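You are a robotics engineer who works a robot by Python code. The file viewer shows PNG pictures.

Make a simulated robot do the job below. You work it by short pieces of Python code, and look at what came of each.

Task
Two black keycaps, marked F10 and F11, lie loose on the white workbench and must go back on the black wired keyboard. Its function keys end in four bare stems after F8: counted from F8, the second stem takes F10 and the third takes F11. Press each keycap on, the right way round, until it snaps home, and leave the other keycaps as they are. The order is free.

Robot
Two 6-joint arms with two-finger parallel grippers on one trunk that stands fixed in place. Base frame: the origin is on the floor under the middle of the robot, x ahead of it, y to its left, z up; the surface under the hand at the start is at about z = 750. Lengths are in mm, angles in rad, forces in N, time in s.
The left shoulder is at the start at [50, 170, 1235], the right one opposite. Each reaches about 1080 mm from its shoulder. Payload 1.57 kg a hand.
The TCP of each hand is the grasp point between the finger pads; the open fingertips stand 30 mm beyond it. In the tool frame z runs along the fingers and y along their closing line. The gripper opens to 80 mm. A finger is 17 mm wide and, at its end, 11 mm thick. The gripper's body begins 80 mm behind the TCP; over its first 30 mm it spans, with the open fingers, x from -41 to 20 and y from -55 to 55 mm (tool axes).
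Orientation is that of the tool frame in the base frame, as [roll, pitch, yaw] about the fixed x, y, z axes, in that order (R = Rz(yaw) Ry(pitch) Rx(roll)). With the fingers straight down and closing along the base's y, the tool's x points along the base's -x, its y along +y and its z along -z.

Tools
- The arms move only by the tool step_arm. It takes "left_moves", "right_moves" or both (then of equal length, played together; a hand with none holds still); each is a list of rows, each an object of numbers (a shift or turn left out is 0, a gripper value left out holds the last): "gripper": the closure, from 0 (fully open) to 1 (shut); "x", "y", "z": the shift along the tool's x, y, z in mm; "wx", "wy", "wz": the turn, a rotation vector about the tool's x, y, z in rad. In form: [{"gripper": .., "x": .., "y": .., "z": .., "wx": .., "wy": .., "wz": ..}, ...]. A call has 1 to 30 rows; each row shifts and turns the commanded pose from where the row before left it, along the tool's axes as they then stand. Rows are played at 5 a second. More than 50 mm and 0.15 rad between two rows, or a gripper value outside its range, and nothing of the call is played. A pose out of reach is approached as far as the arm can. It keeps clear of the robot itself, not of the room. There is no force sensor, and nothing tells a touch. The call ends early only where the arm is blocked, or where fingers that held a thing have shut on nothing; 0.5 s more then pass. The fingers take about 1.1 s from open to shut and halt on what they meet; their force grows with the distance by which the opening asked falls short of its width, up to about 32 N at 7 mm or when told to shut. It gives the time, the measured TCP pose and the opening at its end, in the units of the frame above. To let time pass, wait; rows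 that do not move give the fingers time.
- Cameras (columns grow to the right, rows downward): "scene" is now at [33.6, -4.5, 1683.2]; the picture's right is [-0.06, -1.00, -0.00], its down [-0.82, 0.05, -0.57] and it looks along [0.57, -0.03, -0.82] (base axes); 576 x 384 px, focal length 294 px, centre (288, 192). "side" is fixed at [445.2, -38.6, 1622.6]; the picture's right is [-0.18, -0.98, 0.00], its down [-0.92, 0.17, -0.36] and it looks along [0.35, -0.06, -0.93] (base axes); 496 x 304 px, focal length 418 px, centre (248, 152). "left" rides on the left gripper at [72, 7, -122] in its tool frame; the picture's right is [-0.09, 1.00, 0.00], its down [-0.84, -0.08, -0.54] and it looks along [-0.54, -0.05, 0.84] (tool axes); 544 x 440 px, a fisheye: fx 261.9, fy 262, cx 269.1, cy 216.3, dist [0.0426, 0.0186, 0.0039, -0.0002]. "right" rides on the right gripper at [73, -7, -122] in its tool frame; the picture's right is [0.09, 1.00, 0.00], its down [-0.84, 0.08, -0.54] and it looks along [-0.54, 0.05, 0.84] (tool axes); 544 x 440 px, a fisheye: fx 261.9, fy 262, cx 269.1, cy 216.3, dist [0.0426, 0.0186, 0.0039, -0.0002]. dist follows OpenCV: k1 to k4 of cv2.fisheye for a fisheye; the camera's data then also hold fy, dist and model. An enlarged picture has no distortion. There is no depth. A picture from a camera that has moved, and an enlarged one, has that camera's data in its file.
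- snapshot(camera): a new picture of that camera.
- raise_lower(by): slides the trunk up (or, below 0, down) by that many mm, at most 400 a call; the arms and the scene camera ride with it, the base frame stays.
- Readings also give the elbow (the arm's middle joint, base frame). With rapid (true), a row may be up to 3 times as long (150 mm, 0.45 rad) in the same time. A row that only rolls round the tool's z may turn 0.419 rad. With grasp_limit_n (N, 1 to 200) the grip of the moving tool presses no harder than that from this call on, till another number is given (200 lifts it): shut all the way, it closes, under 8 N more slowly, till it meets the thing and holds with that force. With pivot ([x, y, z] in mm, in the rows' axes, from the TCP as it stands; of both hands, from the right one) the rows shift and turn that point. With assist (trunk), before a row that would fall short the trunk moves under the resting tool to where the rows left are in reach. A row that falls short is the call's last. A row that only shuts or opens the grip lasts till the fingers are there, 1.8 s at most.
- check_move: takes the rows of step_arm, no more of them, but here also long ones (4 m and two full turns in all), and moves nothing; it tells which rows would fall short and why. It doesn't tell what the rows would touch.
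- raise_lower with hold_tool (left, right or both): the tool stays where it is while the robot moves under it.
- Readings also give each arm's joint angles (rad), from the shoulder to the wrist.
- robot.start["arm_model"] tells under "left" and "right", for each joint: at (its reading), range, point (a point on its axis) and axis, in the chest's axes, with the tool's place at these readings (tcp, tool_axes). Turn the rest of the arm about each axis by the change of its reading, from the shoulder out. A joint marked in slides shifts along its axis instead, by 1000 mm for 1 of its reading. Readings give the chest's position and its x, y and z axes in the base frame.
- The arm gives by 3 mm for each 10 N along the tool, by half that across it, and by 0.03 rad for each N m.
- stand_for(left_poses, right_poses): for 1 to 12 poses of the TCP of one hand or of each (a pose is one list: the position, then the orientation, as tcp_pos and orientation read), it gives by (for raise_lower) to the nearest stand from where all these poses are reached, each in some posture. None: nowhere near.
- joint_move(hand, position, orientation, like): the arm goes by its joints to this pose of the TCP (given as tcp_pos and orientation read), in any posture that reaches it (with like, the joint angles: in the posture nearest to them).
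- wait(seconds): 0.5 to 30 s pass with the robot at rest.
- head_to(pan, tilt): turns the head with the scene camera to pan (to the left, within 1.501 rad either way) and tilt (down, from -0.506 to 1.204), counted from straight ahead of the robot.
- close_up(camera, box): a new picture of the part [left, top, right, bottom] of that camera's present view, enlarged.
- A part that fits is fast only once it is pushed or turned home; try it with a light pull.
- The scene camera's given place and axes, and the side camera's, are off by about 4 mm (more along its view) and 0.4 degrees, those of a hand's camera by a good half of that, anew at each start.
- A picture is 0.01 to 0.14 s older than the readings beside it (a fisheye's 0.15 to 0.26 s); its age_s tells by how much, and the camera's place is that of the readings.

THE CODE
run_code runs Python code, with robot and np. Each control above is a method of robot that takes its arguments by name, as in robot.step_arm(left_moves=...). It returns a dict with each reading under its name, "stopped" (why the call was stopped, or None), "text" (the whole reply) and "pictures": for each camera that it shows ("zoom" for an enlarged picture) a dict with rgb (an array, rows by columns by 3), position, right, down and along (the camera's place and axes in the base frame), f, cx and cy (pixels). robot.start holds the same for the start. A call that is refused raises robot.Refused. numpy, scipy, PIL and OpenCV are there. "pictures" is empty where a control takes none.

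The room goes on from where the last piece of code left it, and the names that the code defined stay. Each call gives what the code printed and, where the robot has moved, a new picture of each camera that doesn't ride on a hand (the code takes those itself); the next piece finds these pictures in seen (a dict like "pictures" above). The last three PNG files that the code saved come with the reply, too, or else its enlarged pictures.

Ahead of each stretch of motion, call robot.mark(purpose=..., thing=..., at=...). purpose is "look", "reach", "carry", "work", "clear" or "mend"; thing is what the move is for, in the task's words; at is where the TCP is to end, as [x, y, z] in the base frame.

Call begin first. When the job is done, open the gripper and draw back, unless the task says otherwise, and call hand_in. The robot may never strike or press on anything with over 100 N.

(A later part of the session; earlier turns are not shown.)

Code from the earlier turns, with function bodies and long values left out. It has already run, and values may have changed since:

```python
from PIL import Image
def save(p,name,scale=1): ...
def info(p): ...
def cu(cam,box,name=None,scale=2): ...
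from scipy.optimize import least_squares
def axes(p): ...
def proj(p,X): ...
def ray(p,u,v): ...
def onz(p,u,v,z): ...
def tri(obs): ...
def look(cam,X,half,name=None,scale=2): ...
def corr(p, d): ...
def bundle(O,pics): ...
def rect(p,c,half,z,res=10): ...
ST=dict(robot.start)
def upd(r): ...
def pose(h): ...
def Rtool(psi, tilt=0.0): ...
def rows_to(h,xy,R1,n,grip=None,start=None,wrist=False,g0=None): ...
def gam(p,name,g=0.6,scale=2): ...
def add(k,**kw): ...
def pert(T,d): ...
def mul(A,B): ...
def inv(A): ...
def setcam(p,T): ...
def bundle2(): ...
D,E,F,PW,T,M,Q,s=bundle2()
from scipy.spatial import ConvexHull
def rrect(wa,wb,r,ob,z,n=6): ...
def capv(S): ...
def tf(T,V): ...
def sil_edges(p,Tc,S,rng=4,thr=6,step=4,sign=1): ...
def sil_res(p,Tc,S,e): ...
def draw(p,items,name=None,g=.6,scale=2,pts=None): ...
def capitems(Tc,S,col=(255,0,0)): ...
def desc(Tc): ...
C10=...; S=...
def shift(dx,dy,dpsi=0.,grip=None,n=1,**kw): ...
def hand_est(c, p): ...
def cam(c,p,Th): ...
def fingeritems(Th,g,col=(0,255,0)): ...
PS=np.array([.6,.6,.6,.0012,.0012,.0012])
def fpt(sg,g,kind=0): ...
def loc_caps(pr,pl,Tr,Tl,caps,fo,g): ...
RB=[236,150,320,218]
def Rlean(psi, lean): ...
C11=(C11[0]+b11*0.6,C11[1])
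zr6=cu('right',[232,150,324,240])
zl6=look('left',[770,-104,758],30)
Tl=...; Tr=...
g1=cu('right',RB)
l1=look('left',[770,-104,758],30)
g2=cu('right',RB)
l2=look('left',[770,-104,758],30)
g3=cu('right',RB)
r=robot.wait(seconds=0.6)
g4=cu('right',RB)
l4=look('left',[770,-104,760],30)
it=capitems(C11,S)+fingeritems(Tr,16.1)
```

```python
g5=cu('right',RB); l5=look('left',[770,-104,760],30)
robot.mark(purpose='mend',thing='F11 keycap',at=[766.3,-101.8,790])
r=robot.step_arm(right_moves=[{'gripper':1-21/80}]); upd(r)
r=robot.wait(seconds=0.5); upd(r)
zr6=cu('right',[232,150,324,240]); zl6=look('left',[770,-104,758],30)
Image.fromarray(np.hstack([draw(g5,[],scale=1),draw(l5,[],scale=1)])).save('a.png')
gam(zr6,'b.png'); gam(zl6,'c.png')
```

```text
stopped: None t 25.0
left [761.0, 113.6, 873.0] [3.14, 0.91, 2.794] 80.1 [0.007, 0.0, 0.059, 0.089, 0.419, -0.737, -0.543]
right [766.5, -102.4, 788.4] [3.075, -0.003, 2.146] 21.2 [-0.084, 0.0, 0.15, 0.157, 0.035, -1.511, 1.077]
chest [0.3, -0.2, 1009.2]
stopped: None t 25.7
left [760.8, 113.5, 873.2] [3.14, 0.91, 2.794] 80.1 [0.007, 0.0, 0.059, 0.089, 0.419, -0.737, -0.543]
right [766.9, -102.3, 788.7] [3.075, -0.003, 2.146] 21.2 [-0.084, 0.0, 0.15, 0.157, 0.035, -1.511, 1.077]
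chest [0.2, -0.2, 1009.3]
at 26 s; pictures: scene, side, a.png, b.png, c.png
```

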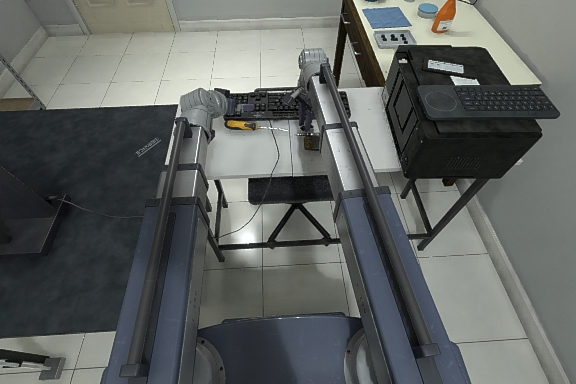

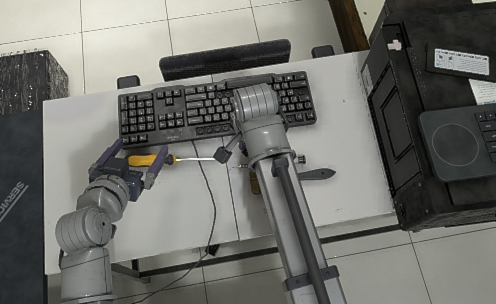

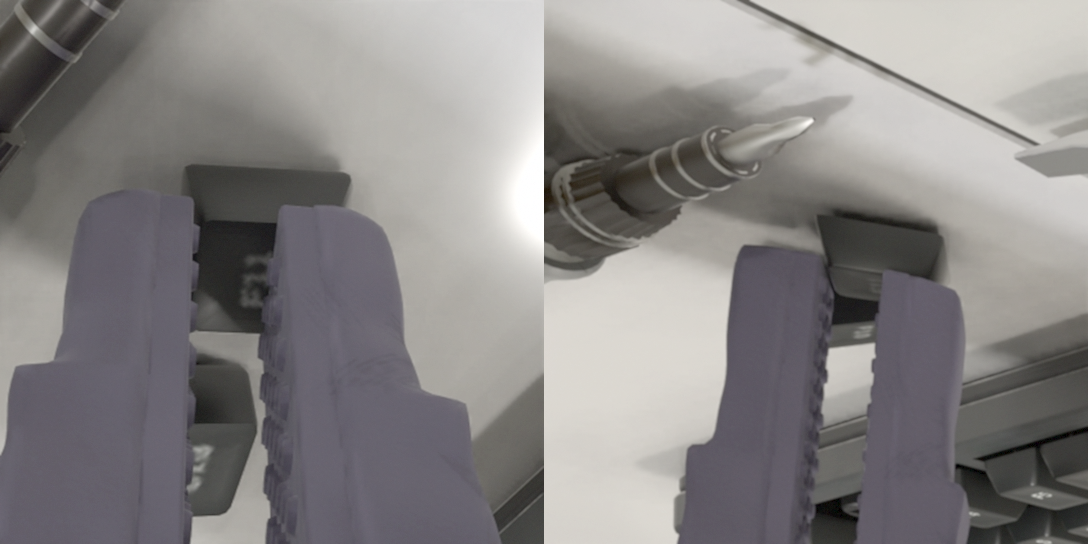

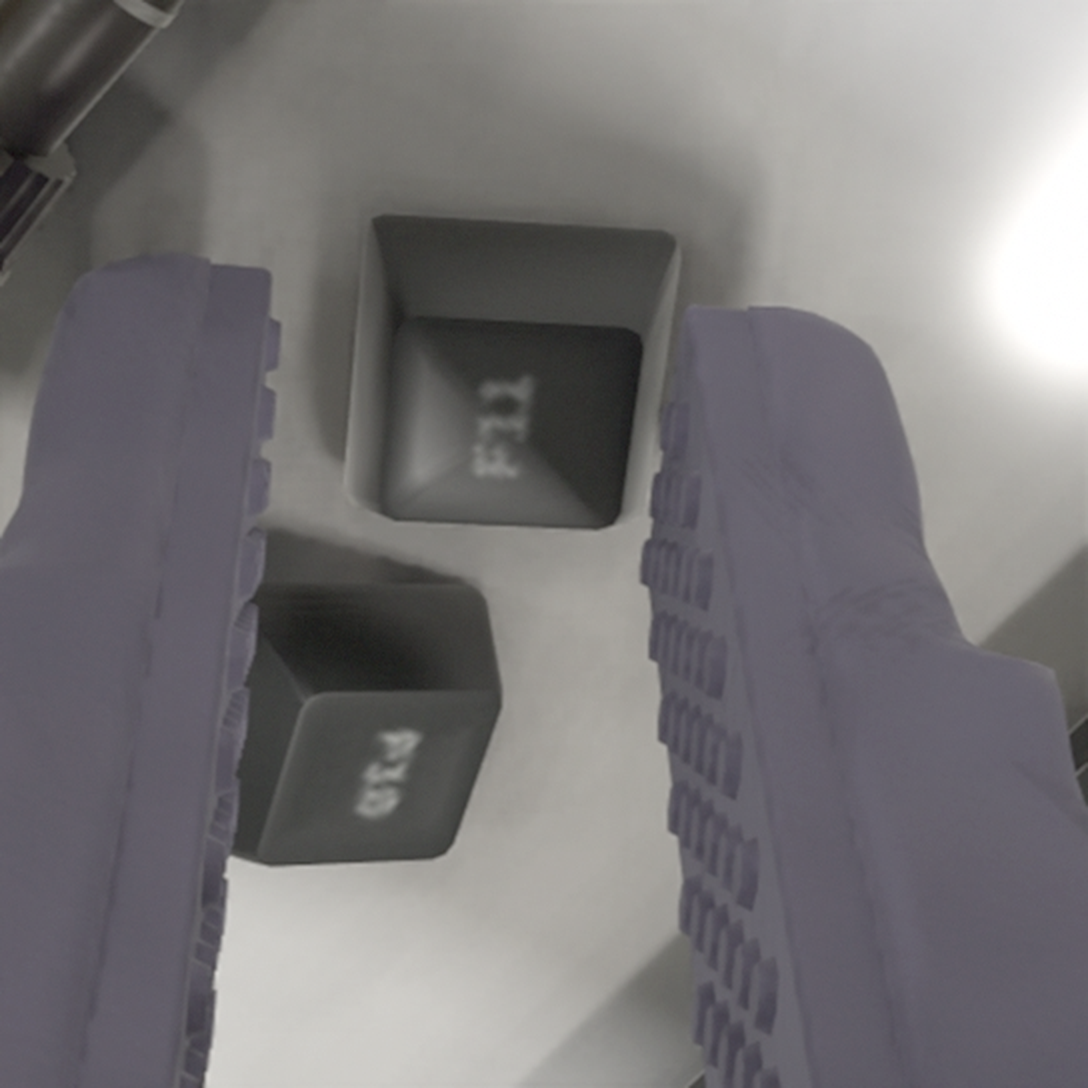

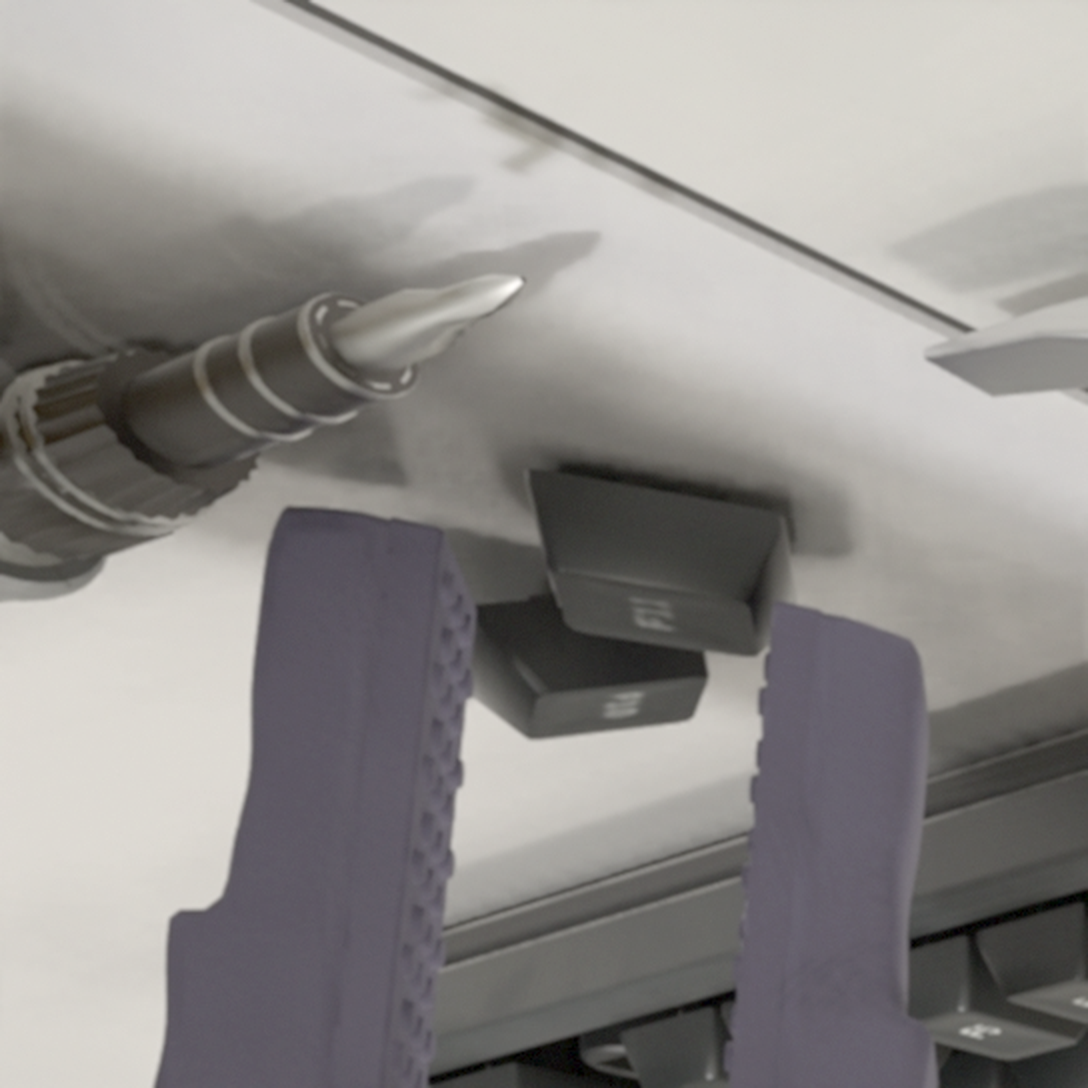

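```python
def loc_caps2(pr,pl,Tr,Tl,caps,free,fo,g,sigf=np.array([3,3,.05,.001,.001,.1]),rngs=(12,8,5,3)):
    Tr0,Tl0=Tr,Tl; x=np.zeros(18); Cf=free
    for rng in rngs:
        Ed=[(c,p,j,sil_edges(cam(c,p,Th),C,S,rng=rng,thr=3)) for c,p,Th in(('right',pr,Tr),('left',pl,Tl)) for j,C in enumerate(caps+[Cf])]
        def res(x):
            TT={'right':pert(Tr0,x[:6]),'left':pert(Tl0,x[6:12])}; CC=caps+[pert(free,x[12:])]
            r=[x[:6]/PS,x[6:12]/PS,x[12:]/sigf]
            for c,p,j,e in Ed:
                if len(e)==0: continue
                v=sil_res(cam(c,p,TT[c]),CC[j],S,e); r.append(np.sign(v)*np.sqrt(np.log1p((v/(rng/4))**2))*rng/4*.7)
            for sg,kind,uv in fo: r.append((proj(cam('left',pl,TT['left']),tf(TT['right'],fpt(sg,g,kind)))[0]-np.array(uv)/2)/.7)
            return np.concatenate(r)
        s=least_squares(res,x,x_scale=np.r_[PS,PS,sigf]); x=s.x; Tr,Tl,Cf=pert(Tr0,x[:6]),pert(Tl0,x[6:12]),pert(free,x[12:])
    print('fres',s.fun[-2*len(fo):] if fo else '')
    return Tr,Tl,Cf
C11_old=C11
Tr,Tl,C11=loc_caps2(zr6,zl6,hand_est('right',zr6),hand_est('left',zl6),[C10],pert(C11_old,np.array([.5,-4,0,0,0,.01])),[(-1,0,(442,531)),(1,0,(777,602)),(-1,1,(392,519)),(1,1,(826,613))],21.2)
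print(desc(Tr),desc(Tl),desc(C11)); print('tip in cap',tf(mul(inv(C11),Tr),np.array([0,0,F[0]])))
it=capitems(C11,S)+capitems(C10,S)+fingeritems(Tr,ST['right_grip_width'])
Image.fromarray(np.hstack([draw(cam('right',zr6,Tr),it)[150:900,150:800],draw(cam('left',zl6,Tl),it)[250:1000,250:900]])).save('a.png')
```

```text
fres [ 0.81 -0.91 -0.24  0.17 -1.07 -0.51 -1.94 -0.45]
(array([ 766.68, -102.13,  789.93]), array([122.98,  -0.12, 176.11])) (array([760.79, 114.11, 873.73]), array([160.04,  52.17, 179.93])) (array([770.75, -98.86, 752.95]), array([123.72,  -0.66,  -1.29]))
tip in cap [-0.33  3.02  7.28]
at 26 s; pictures: a.png
```

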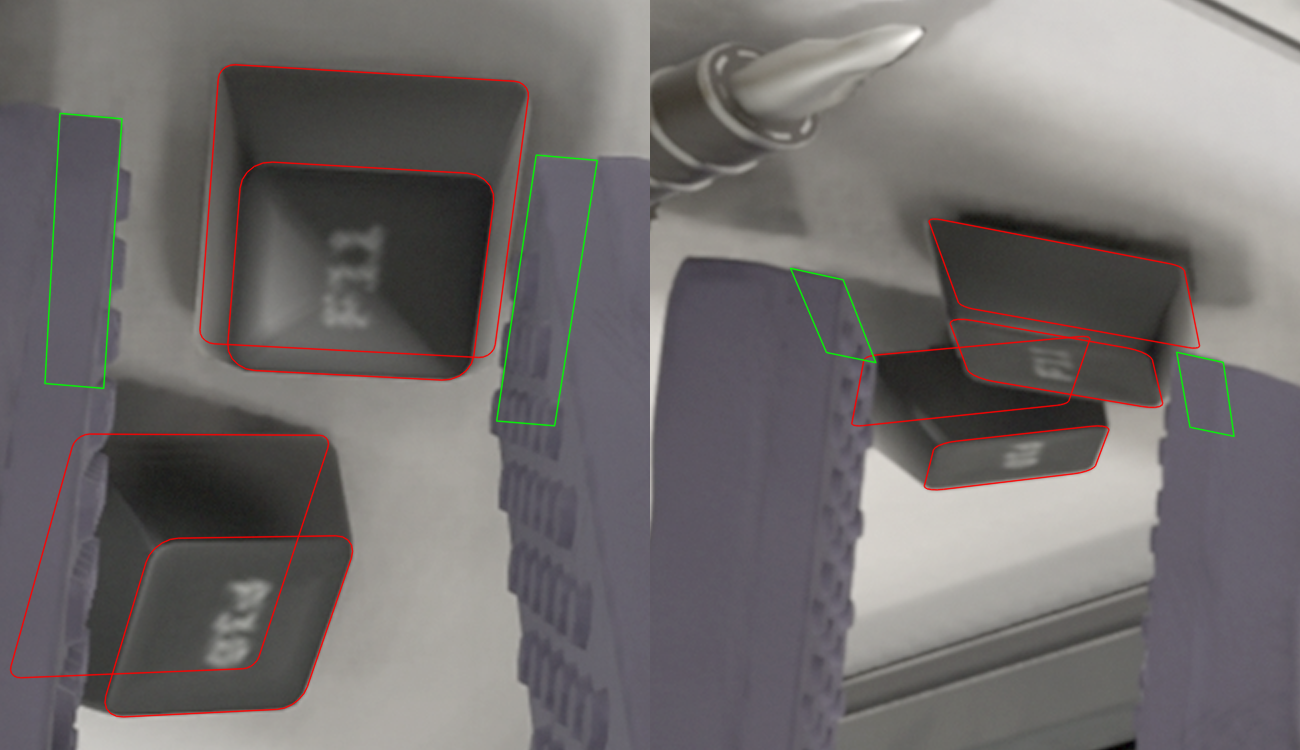

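```python
def hv(az): return np.array([np.cos(np.radians(az)),np.sin(np.radians(az)),0])
R1=Rlean(123.7,11); tipc=C11[0]+hv(213.7)*0.33
tcp=tipc-R1[:,2]*29.85
rr,pr=rows_to('right',tcp,R1,4,start=Tr); print(pr)
robot.mark(purpose='mend',thing='F11 keycap',at=[float(tcp[0]),float(tcp[1]),783.0])
r=robot.step_arm(right_moves=rr); upd(r)
r=robot.wait(seconds=0.5)
zr6=cu('right',[232,150,324,240]); zl6=look('left',[770,-104,758],30)
Tr,Tl=loc_caps(zr6,zl6,hand_est('right',zr6),Tl,[C11,C10],[],21.2)
print(desc(Tr),desc(Tl)); print('tip',tf(Tr,np.array([0,0,F[0]])),tipc)
it=capitems(C11,S)+capitems(C10,S)+fingeritems(Tr,ST['right_grip_width'])
draw(cam('right',zr6,Tr),it,'a.png'); draw(cam('left',zl6,Tl),it[:4],'b.png');
```

```text
[ 765.74 -102.21  793.47]
stopped: None t 27.2
left [760.8, 113.6, 873.3] [3.14, 0.91, 2.794] 80.1 [0.007, 0.0, 0.059, 0.089, 0.419, -0.737, -0.543]
right [765.0, -103.8, 793.3] [2.946, 0.001, 2.16] 21.2 [-0.063, 0.0, 0.136, 0.145, 0.099, -1.401, 1.035]
chest [0.1, -0.2, 1009.3]
fres 
(array([ 765.15, -103.09,  793.43]), array([123.71,   0.03, 168.75])) (array([760.79, 114.22, 873.79]), array([160.04,  52.17, 179.94]))
tip [770.   -99.87 764.15] [770.48 -99.04 752.95]
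at 28 s; pictures: scene, side, a.png, b.png
```

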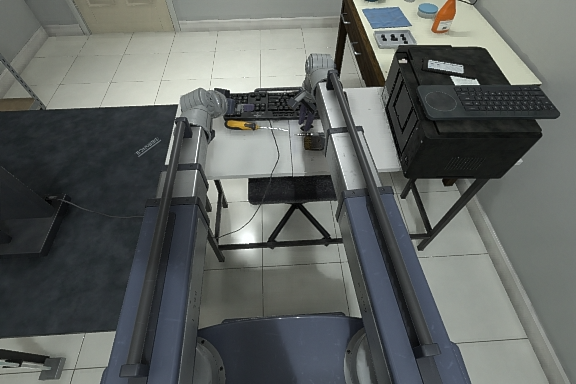

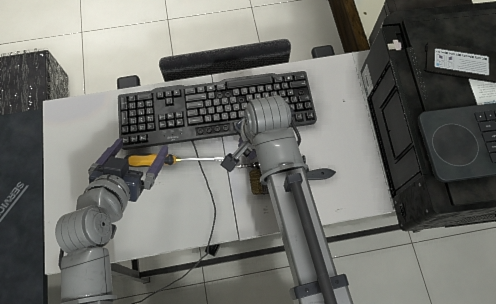

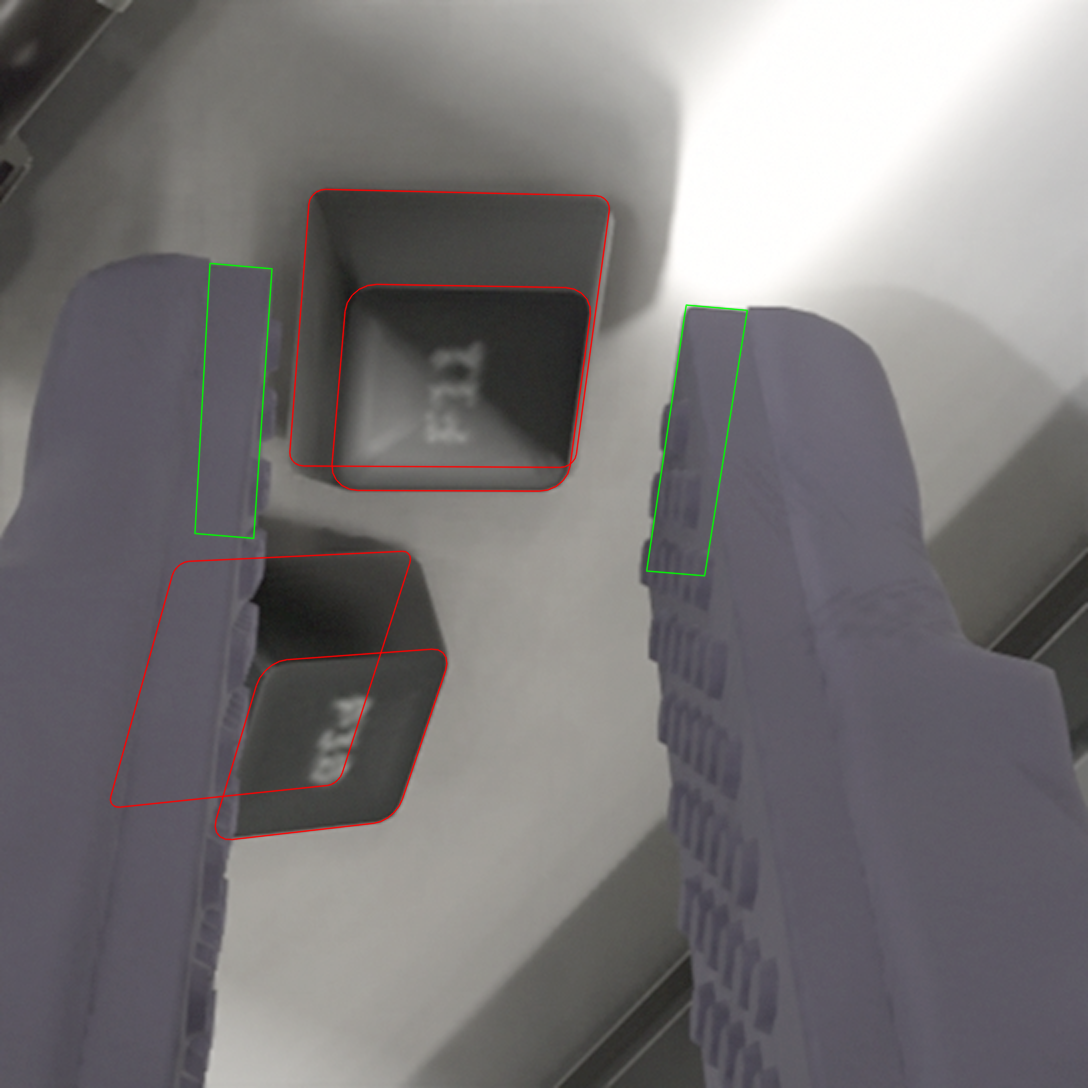

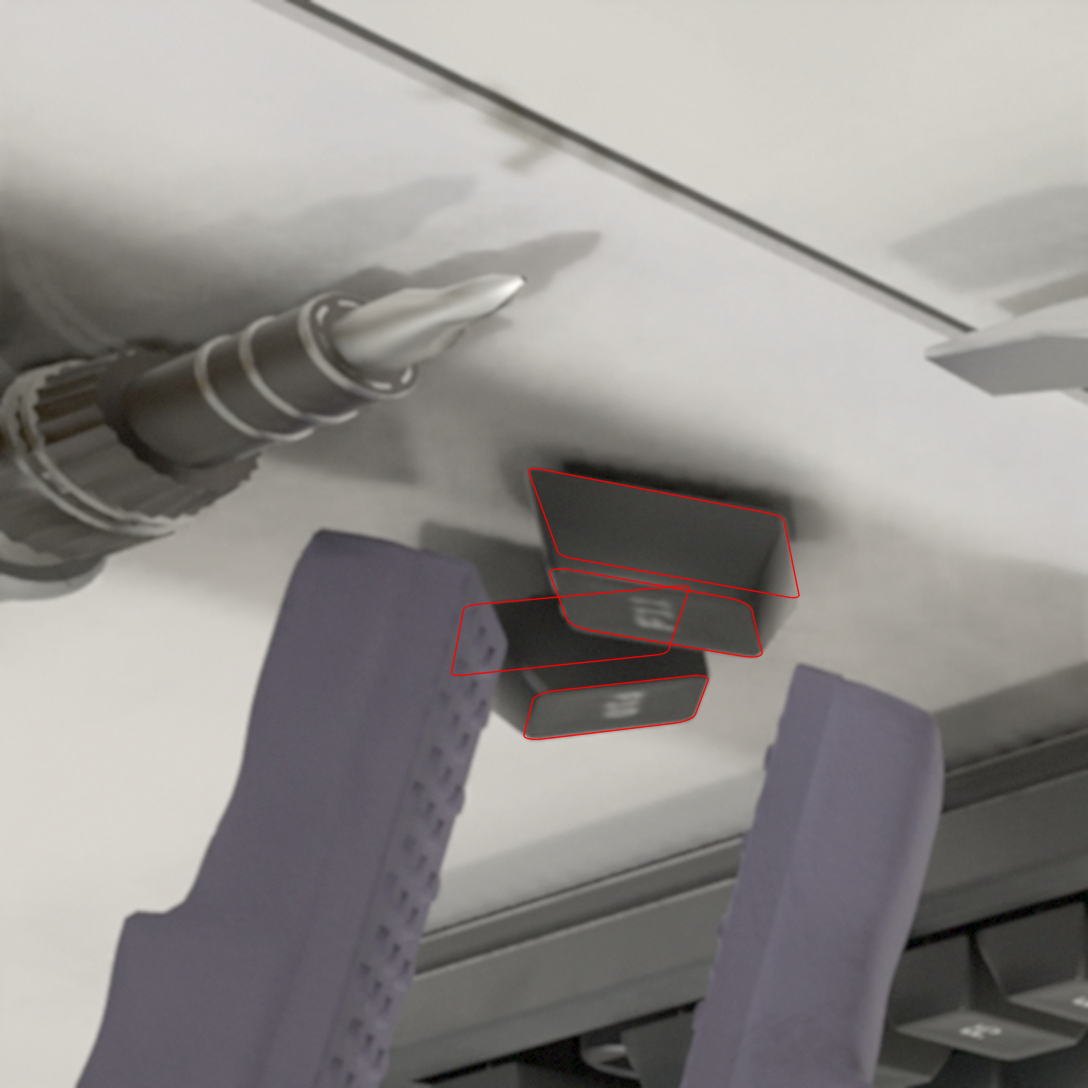

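```python
Tr,Tl=loc_caps(zr6,zl6,Tr,Tl,[C11,C10],[(-1,0,(472,565)),(1,0,(798,662)),(-1,1,(424,550)),(1,1,(844,676))],21.2)
tz=tf(Tr,np.array([0,0,F[0]]))[2]; print(tz)
robot.mark(purpose='mend',thing='F11 keycap',at=[765.2,-103.0,783.0])
r=robot.raise_lower(by=float(753.68-tz)); upd(r)
r=robot.wait(seconds=0.5)
zr6=cu('right',[232,150,324,240]); zl6=look('left',[770,-104,758],30)
dz=np.array([0,0,753.68-tz])
Tr,Tl=loc_caps(zr6,zl6,(Tr[0]+dz,Tr[1]),(Tl[0]+dz,Tl[1]),[C11,C10],[],21.2)
print(desc(Tr),desc(Tl)); print('tip',tf(Tr,np.array([0,0,F[0]])),tipc)
it=capitems(C11,S)+capitems(C10,S)+fingeritems(Tr,ST['right_grip_width'])
draw(cam('right',zr6,Tr),it,'a.png'); draw(cam('left',zl6,Tl),it[:4],'b.png');
```

```text
fres [ 1.24 -0.43  0.36  0.85 -0.94 -0.81  0.06  0.76]
764.2613917131657
stopped: None t 28.6
left [760.2, 114.6, 863.3] [3.14, 0.91, 2.794] 80.1 [0.007, 0.0, 0.059, 0.089, 0.417, -0.738, -0.543]
right [764.1, -102.2, 783.8] [2.948, 0.002, 2.16] 20.4 [-0.063, 0.0, 0.136, 0.145, 0.098, -1.403, 1.037]
chest [0.1, 0.9, 999.5]
fres 
(array([ 764.72, -103.11,  783.82]), array([123.7 ,   0.05, 168.78])) (array([760.39, 114.15, 863.65]), array([159.99,  52.18, 179.95]))
tip [769.57 -99.91 754.54] [770.48 -99.04 752.95]
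at 29 s; pictures: scene, side, a.png, b.png
```

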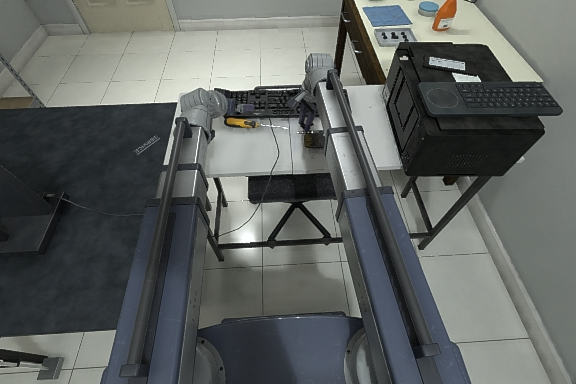

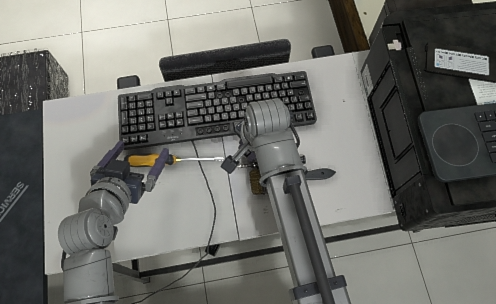

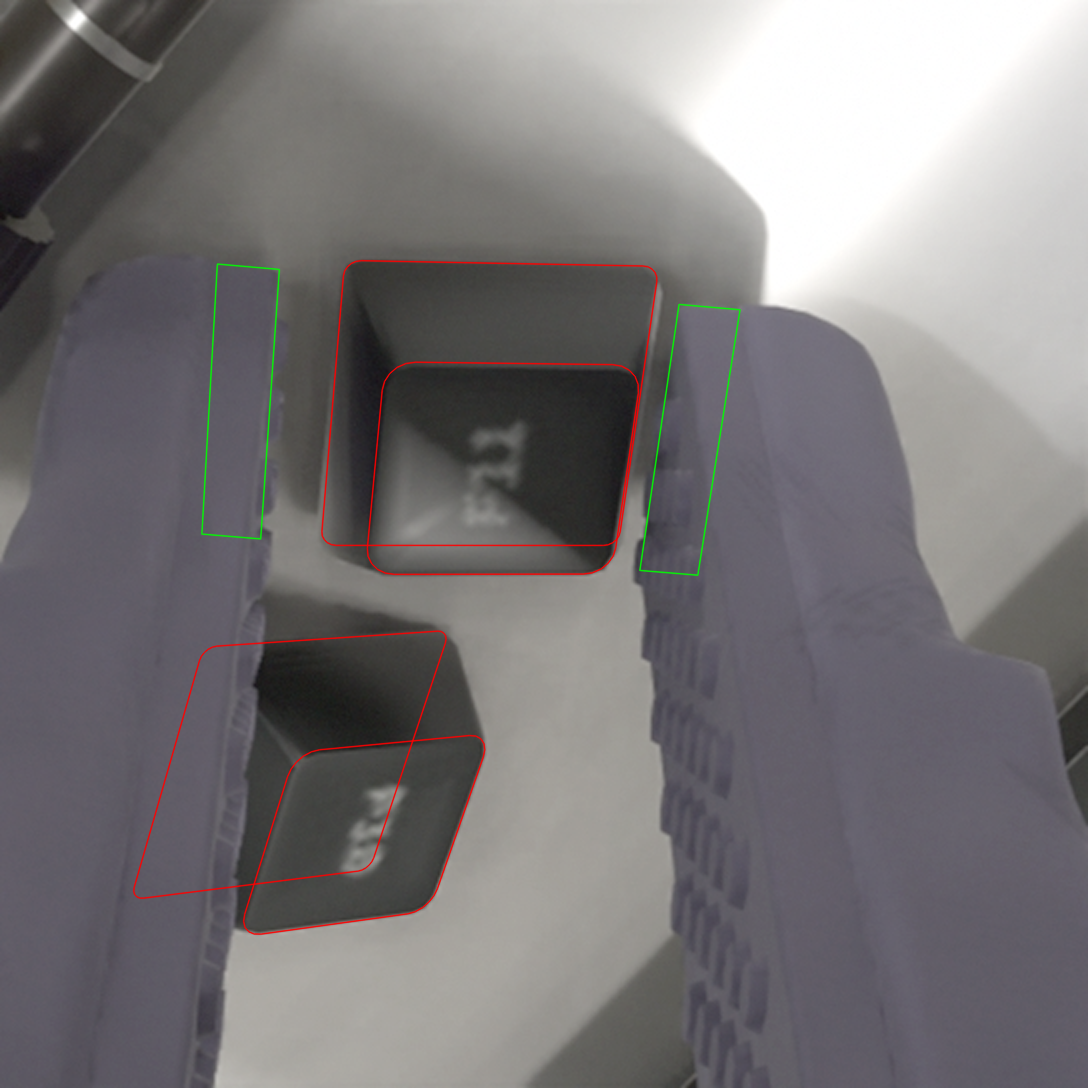

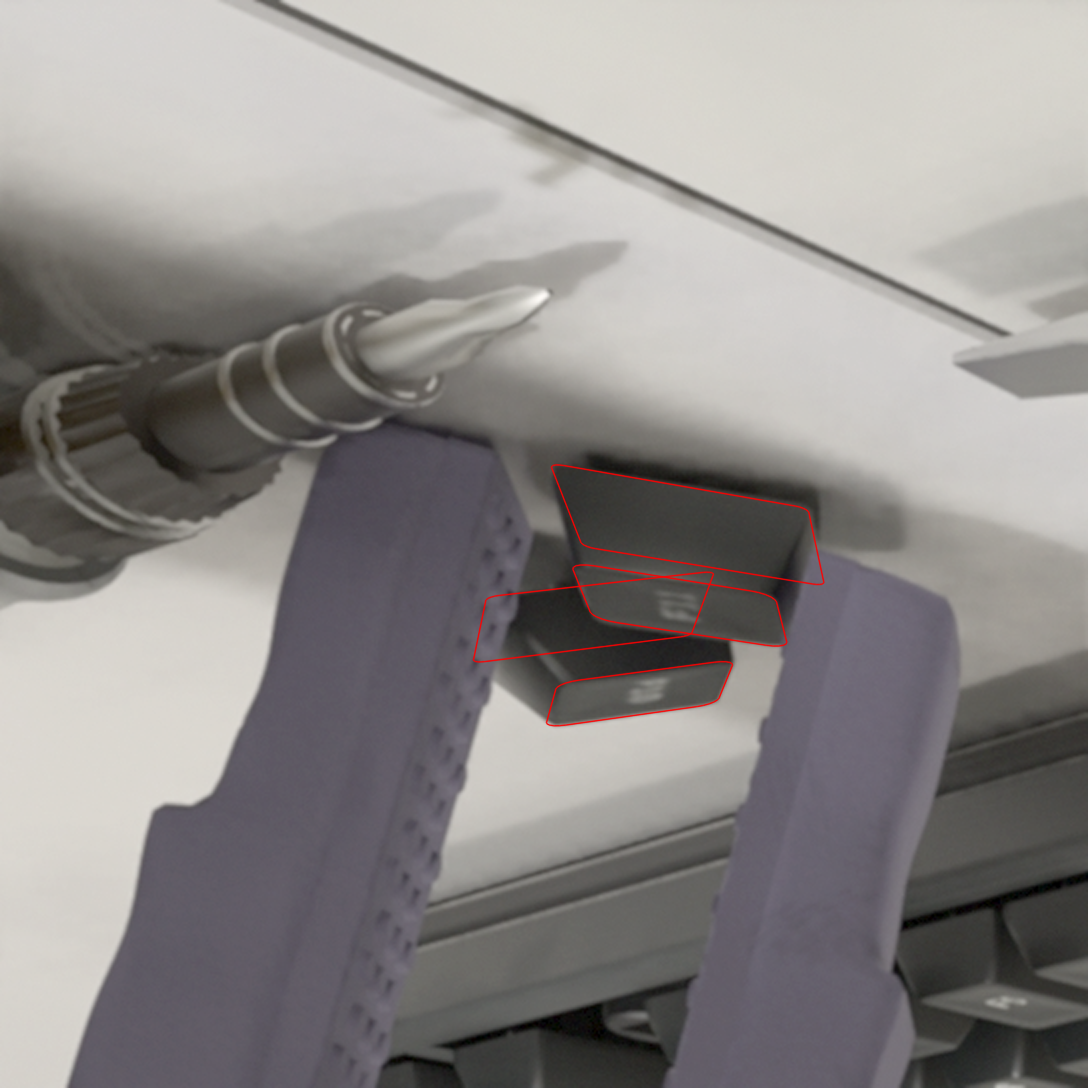

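```python
Tr,Tl=loc_caps(zr6,zl6,Tr,Tl,[C11,C10],[(-1,0,(494,449)),(1,0,(810,546)),(-1,1,(447,436)),(1,1,(857,560))],20.4)
print('tip',tf(Tr,np.array([0,0,F[0]])))
robot.mark(purpose='mend',thing='F11 keycap',at=[764.8,-103.0,783.5])
r=robot.step_arm(right_moves=[{'gripper':1.0}],grasp_limit_n=3); upd(r)
r=robot.wait(seconds=0.5); upd(r)
g2=cu('right',RB); l2=look('left',[770,-104,758],30)
it=capitems(C11,S)+capitems(C10,S)+fingeritems(Tr,ST['right_grip_width'])
Image.fromarray(np.hstack([draw(cam('right',g2,Tr),it)[250:1080,150:800],draw(cam('left',l2,Tl),it)[250:1080,300:950]])).save('a.png')
gam(l2,'b.png')
```

```text
fres [ 1.64  1.53  1.17  0.5  -1.43 -0.29  0.42  0.45]
tip [769.64 -99.97 754.36]
stopped: None t 30.4
left [760.3, 114.5, 863.1] [3.14, 0.91, 2.794] 80.1 [0.007, 0.0, 0.059, 0.089, 0.417, -0.738, -0.543]
right [763.3, -104.6, 782.7] [2.951, 0.004, 2.16] 16.6 [-0.063, 0.0, 0.136, 0.143, 0.094, -1.405, 1.037]
chest [0.1, 0.7, 999.3]
stopped: None t 30.9
left [760.3, 114.6, 863.1] [3.14, 0.91, 2.794] 80.1 [0.007, 0.0, 0.059, 0.089, 0.417, -0.738, -0.543]
right [763.3, -104.6, 782.7] [2.951, 0.002, 2.16] 16.6 [-0.063, 0.0, 0.136, 0.143, 0.094, -1.407, 1.037]
chest [0.2, 0.8, 999.3]
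at 31 s; pictures: scene, side, a.png, b.png
```

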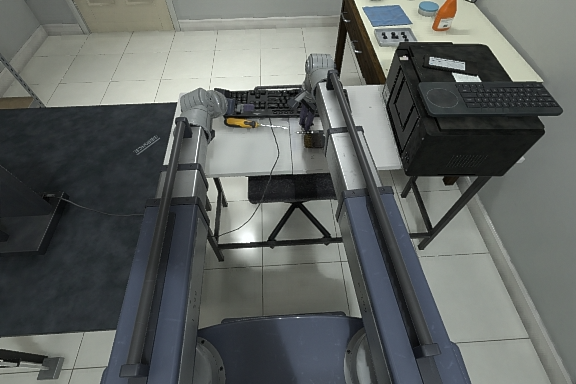

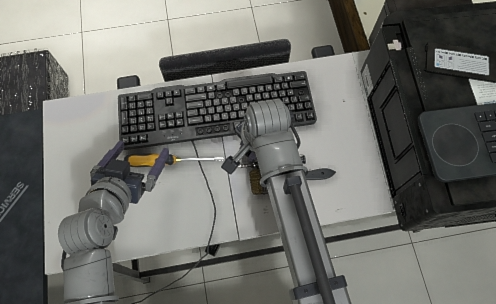

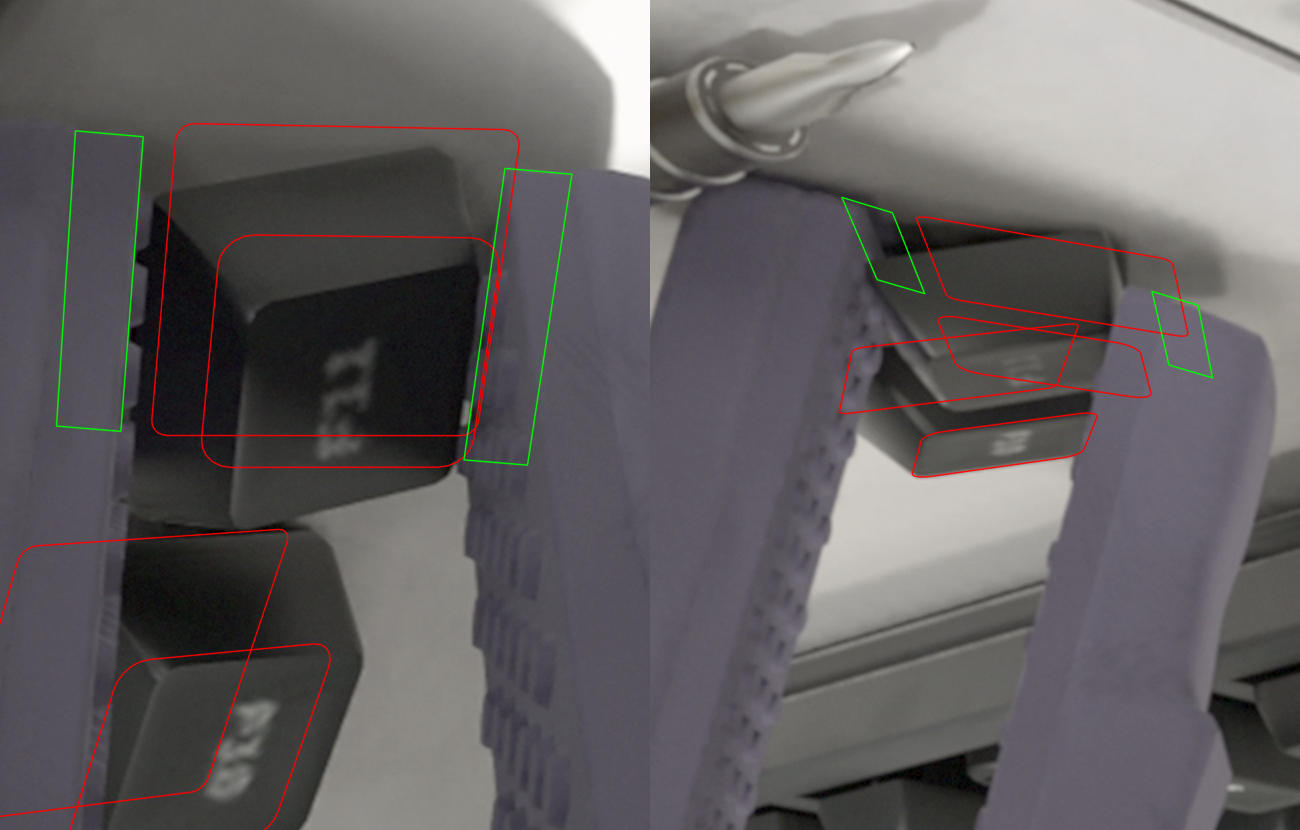

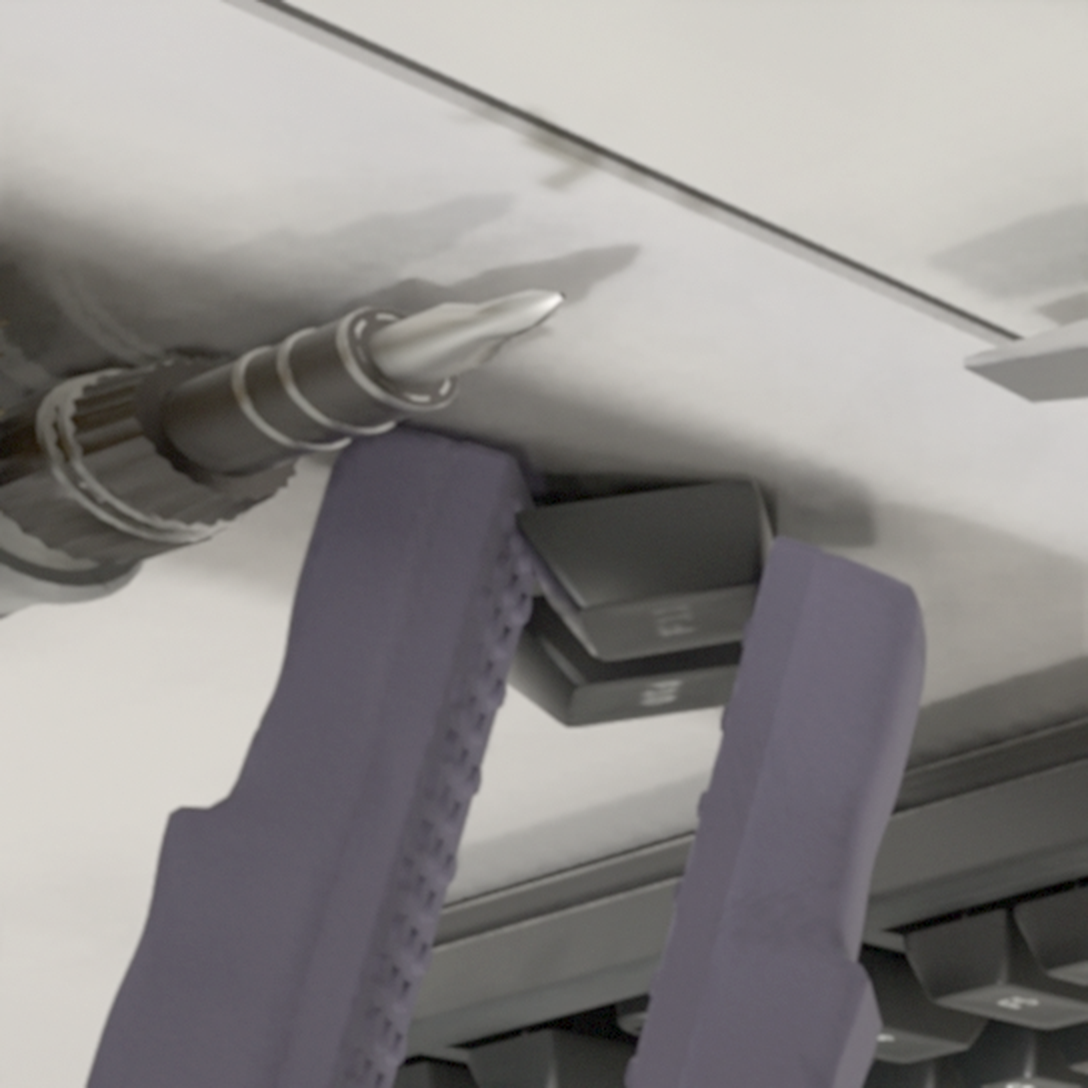

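```python
g3=cu('right',RB); gam(g3,'a.png',.45)
l3=look('left',[769,-100,756],16); gam(l3,'b.png',.45)
sc=look('scene',[769,-104,756],12); gam(sc,'c.png',.6,1.5)
```

```text
at 31 s; pictures: a.png, b.png, c.png
```

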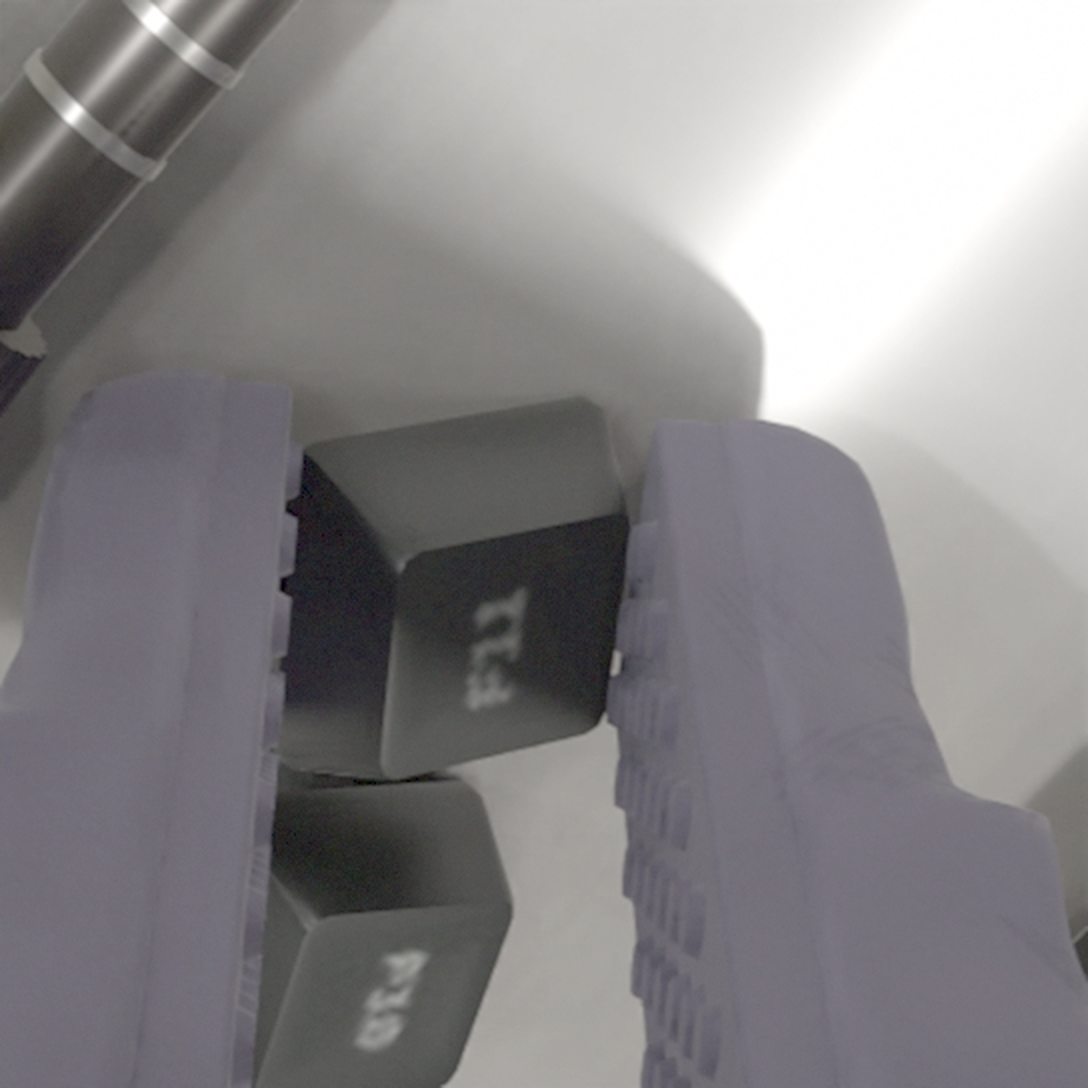

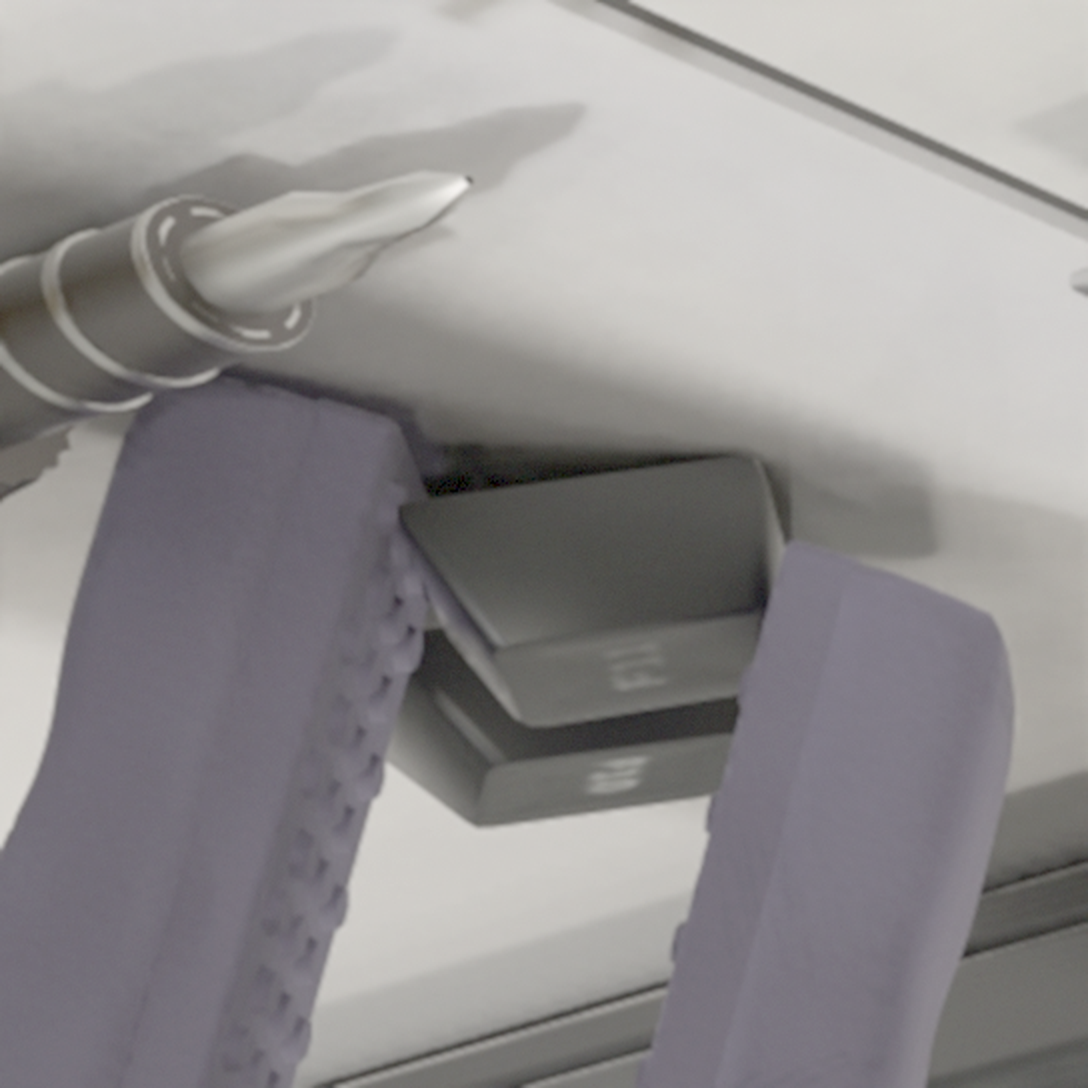

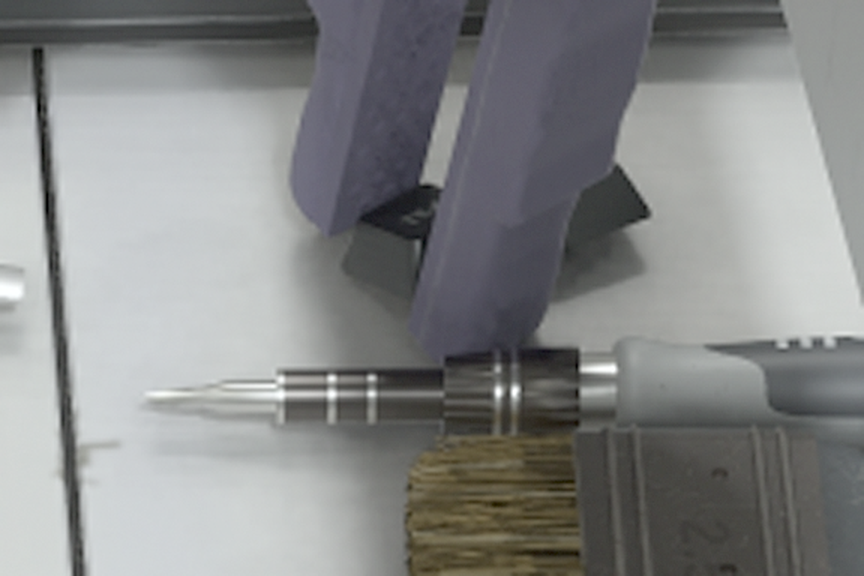

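```python
def edge3(name):
    lv,ax,sg=name[0],name[1],(1 if name[2]=='+' else -1)
    wa,wb,ob,z=(S[0],S[1],0,0) if lv=='B' else (S[2],S[3],S[4],S[5])
    return np.array([[sg*wa,ob-wb,z],[sg*wa,ob+wb,z]]) if ax=='a' else np.array([[-wa,ob+sg*wb,z],[wa,ob+sg*wb,z]])
def edge_res(p,C,obs):
    r=[]
    for name,pts in obs.items():
        pts=np.array(pts,float)/2
        if name=='sil':
            uv=proj(p,tf(C,capv(S))); eq=ConvexHull(uv).equations; r.append((pts@eq[:,:2].T+eq[:,2]).max(1)); continue
        if name=='txt': r.append((proj(p,tf(C,TXT))[0]-pts[0])*.7); continue
        a,b=proj(p,tf(C,edge3(name))); n=np.array([(b-a)[1],-(b-a)[0]])/np.linalg.norm(b-a); r.append((pts-a)@n)
    return np.concatenate(r)
TXT=tf(inv(C10),PW['t10']); print(TXT)
Tr,Tl=loc_caps(g3,l3,hand_est('right',g3),Tl,[C10],[(-1,0,(400,424)),(1,0,(793,540)),(-1,1,(321,399)),(1,1,(857,562))],16.6)
oR={'Ba+':[(305,444),(575,397)],'Ta+':[(420,553),(610,515)],'Ta-':[(410,779),(585,733)],'Tb+':[(398,580),(382,755)],'txt':[(497,650)]}
oL={'Ba+':[(402,505),(740,457)],'Ta+':[(505,648),(750,612)],'Ta-':[(540,727),(730,698)],'sil':[(399,510),(768,490)],'txt':[(637,667)]}
C0=pert(C11,np.array([-1,1,0,.3,0,0]))
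s=least_squares(lambda x:np.r_[edge_res(cam('right',g3,Tr),pert(C0,x),oR),edge_res(cam('left',l3,Tl),pert(C0,x),oL)],np.zeros(6),x_scale=[1,1,1,.1,.1,.1])
Cn=pert(C0,s.x); print(s.fun); print(desc(Tr),desc(Cn),desc(mul(inv(Tr),Cn)))
print('B-',tf(Cn,edge3('Bb-')),'B+',tf(Cn,edge3('Bb+')))
print('in tool B+',tf(mul(inv(Tr),Cn),edge3('Bb+')),'T-',tf(mul(inv(Tr),Cn),edge3('Tb-')))
it=capitems(Cn,S)+capitems(C10,S)+fingeritems(Tr,ST['right_grip_width'])
Image.fromarray(np.hstack([draw(cam('right',g3,Tr),it)[250:1080,150:800],draw(cam('left',l3,Tl),it)[250:1080,250:950]])).save('a.png')
```

```text
[-0.14  1.18  7.46]
fres [-0.99 -0.7  -2.27 -0.03  0.91  0.86  1.66 -0.91]
[-1.78 -0.46  1.25  1.75  0.69 -0.92 -0.43 -0.7  -0.07 -0.21 -1.65 -2.35
  1.05  1.93  0.18  1.19  1.23  0.08  0.31  0.34]
(array([ 763.75, -104.61,  783.16]), array([123.75,   0.14, 169.09])) (array([ 768.7 , -103.33,  753.43]), array([124.2 ,  -1.09,  21.16])) (array([-1.61, -0.89, 30.11]), array([  -0.21,    1.29, -147.92]))
B- [[ 780.47 -105.96  750.07]
 [ 770.51  -91.32  750.4 ]] B+ [[ 766.89 -115.34  756.46]
 [ 756.93 -100.69  756.79]]
in tool B+ [[-10.59  -8.35  25.61]
 [  7.11  -8.42  25.21]] T- [[-8.1   8.63 27.28]
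 [ 4.82  8.58 26.99]]
at 31 s; pictures: a.png
```

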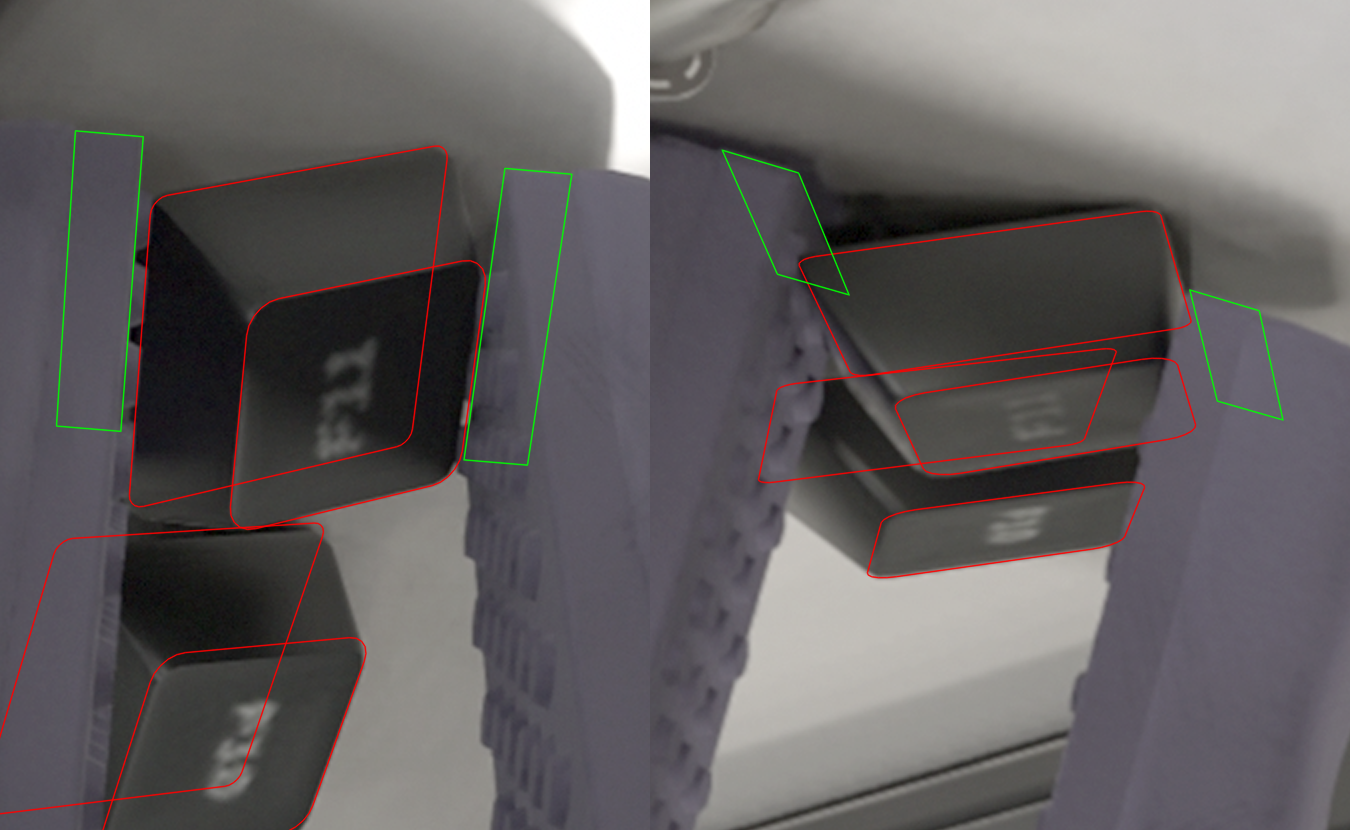

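```python
r=robot.wait(seconds=2); upd(r)
g4=cu('right',RB)
it=capitems(Cn,S)+capitems(C10,S)+fingeritems(Tr,16.6)
Image.fromarray(np.hstack([draw(cam('right',a,Tr),it)[300:1000,200:750] for a in(g3,g4)])).save('a.png')
```

```text
stopped: None t 32.9
left [760.3, 114.6, 863.1] [3.14, 0.91, 2.794] 80.1 [0.007, 0.0, 0.059, 0.089, 0.417, -0.738, -0.543]
right [763.3, -104.6, 782.7] [2.951, 0.002, 2.16] 16.6 [-0.063, 0.0, 0.136, 0.143, 0.094, -1.407, 1.037]
chest [0.2, 0.8, 999.3]
at 33 s; pictures: scene, side, a.png
```

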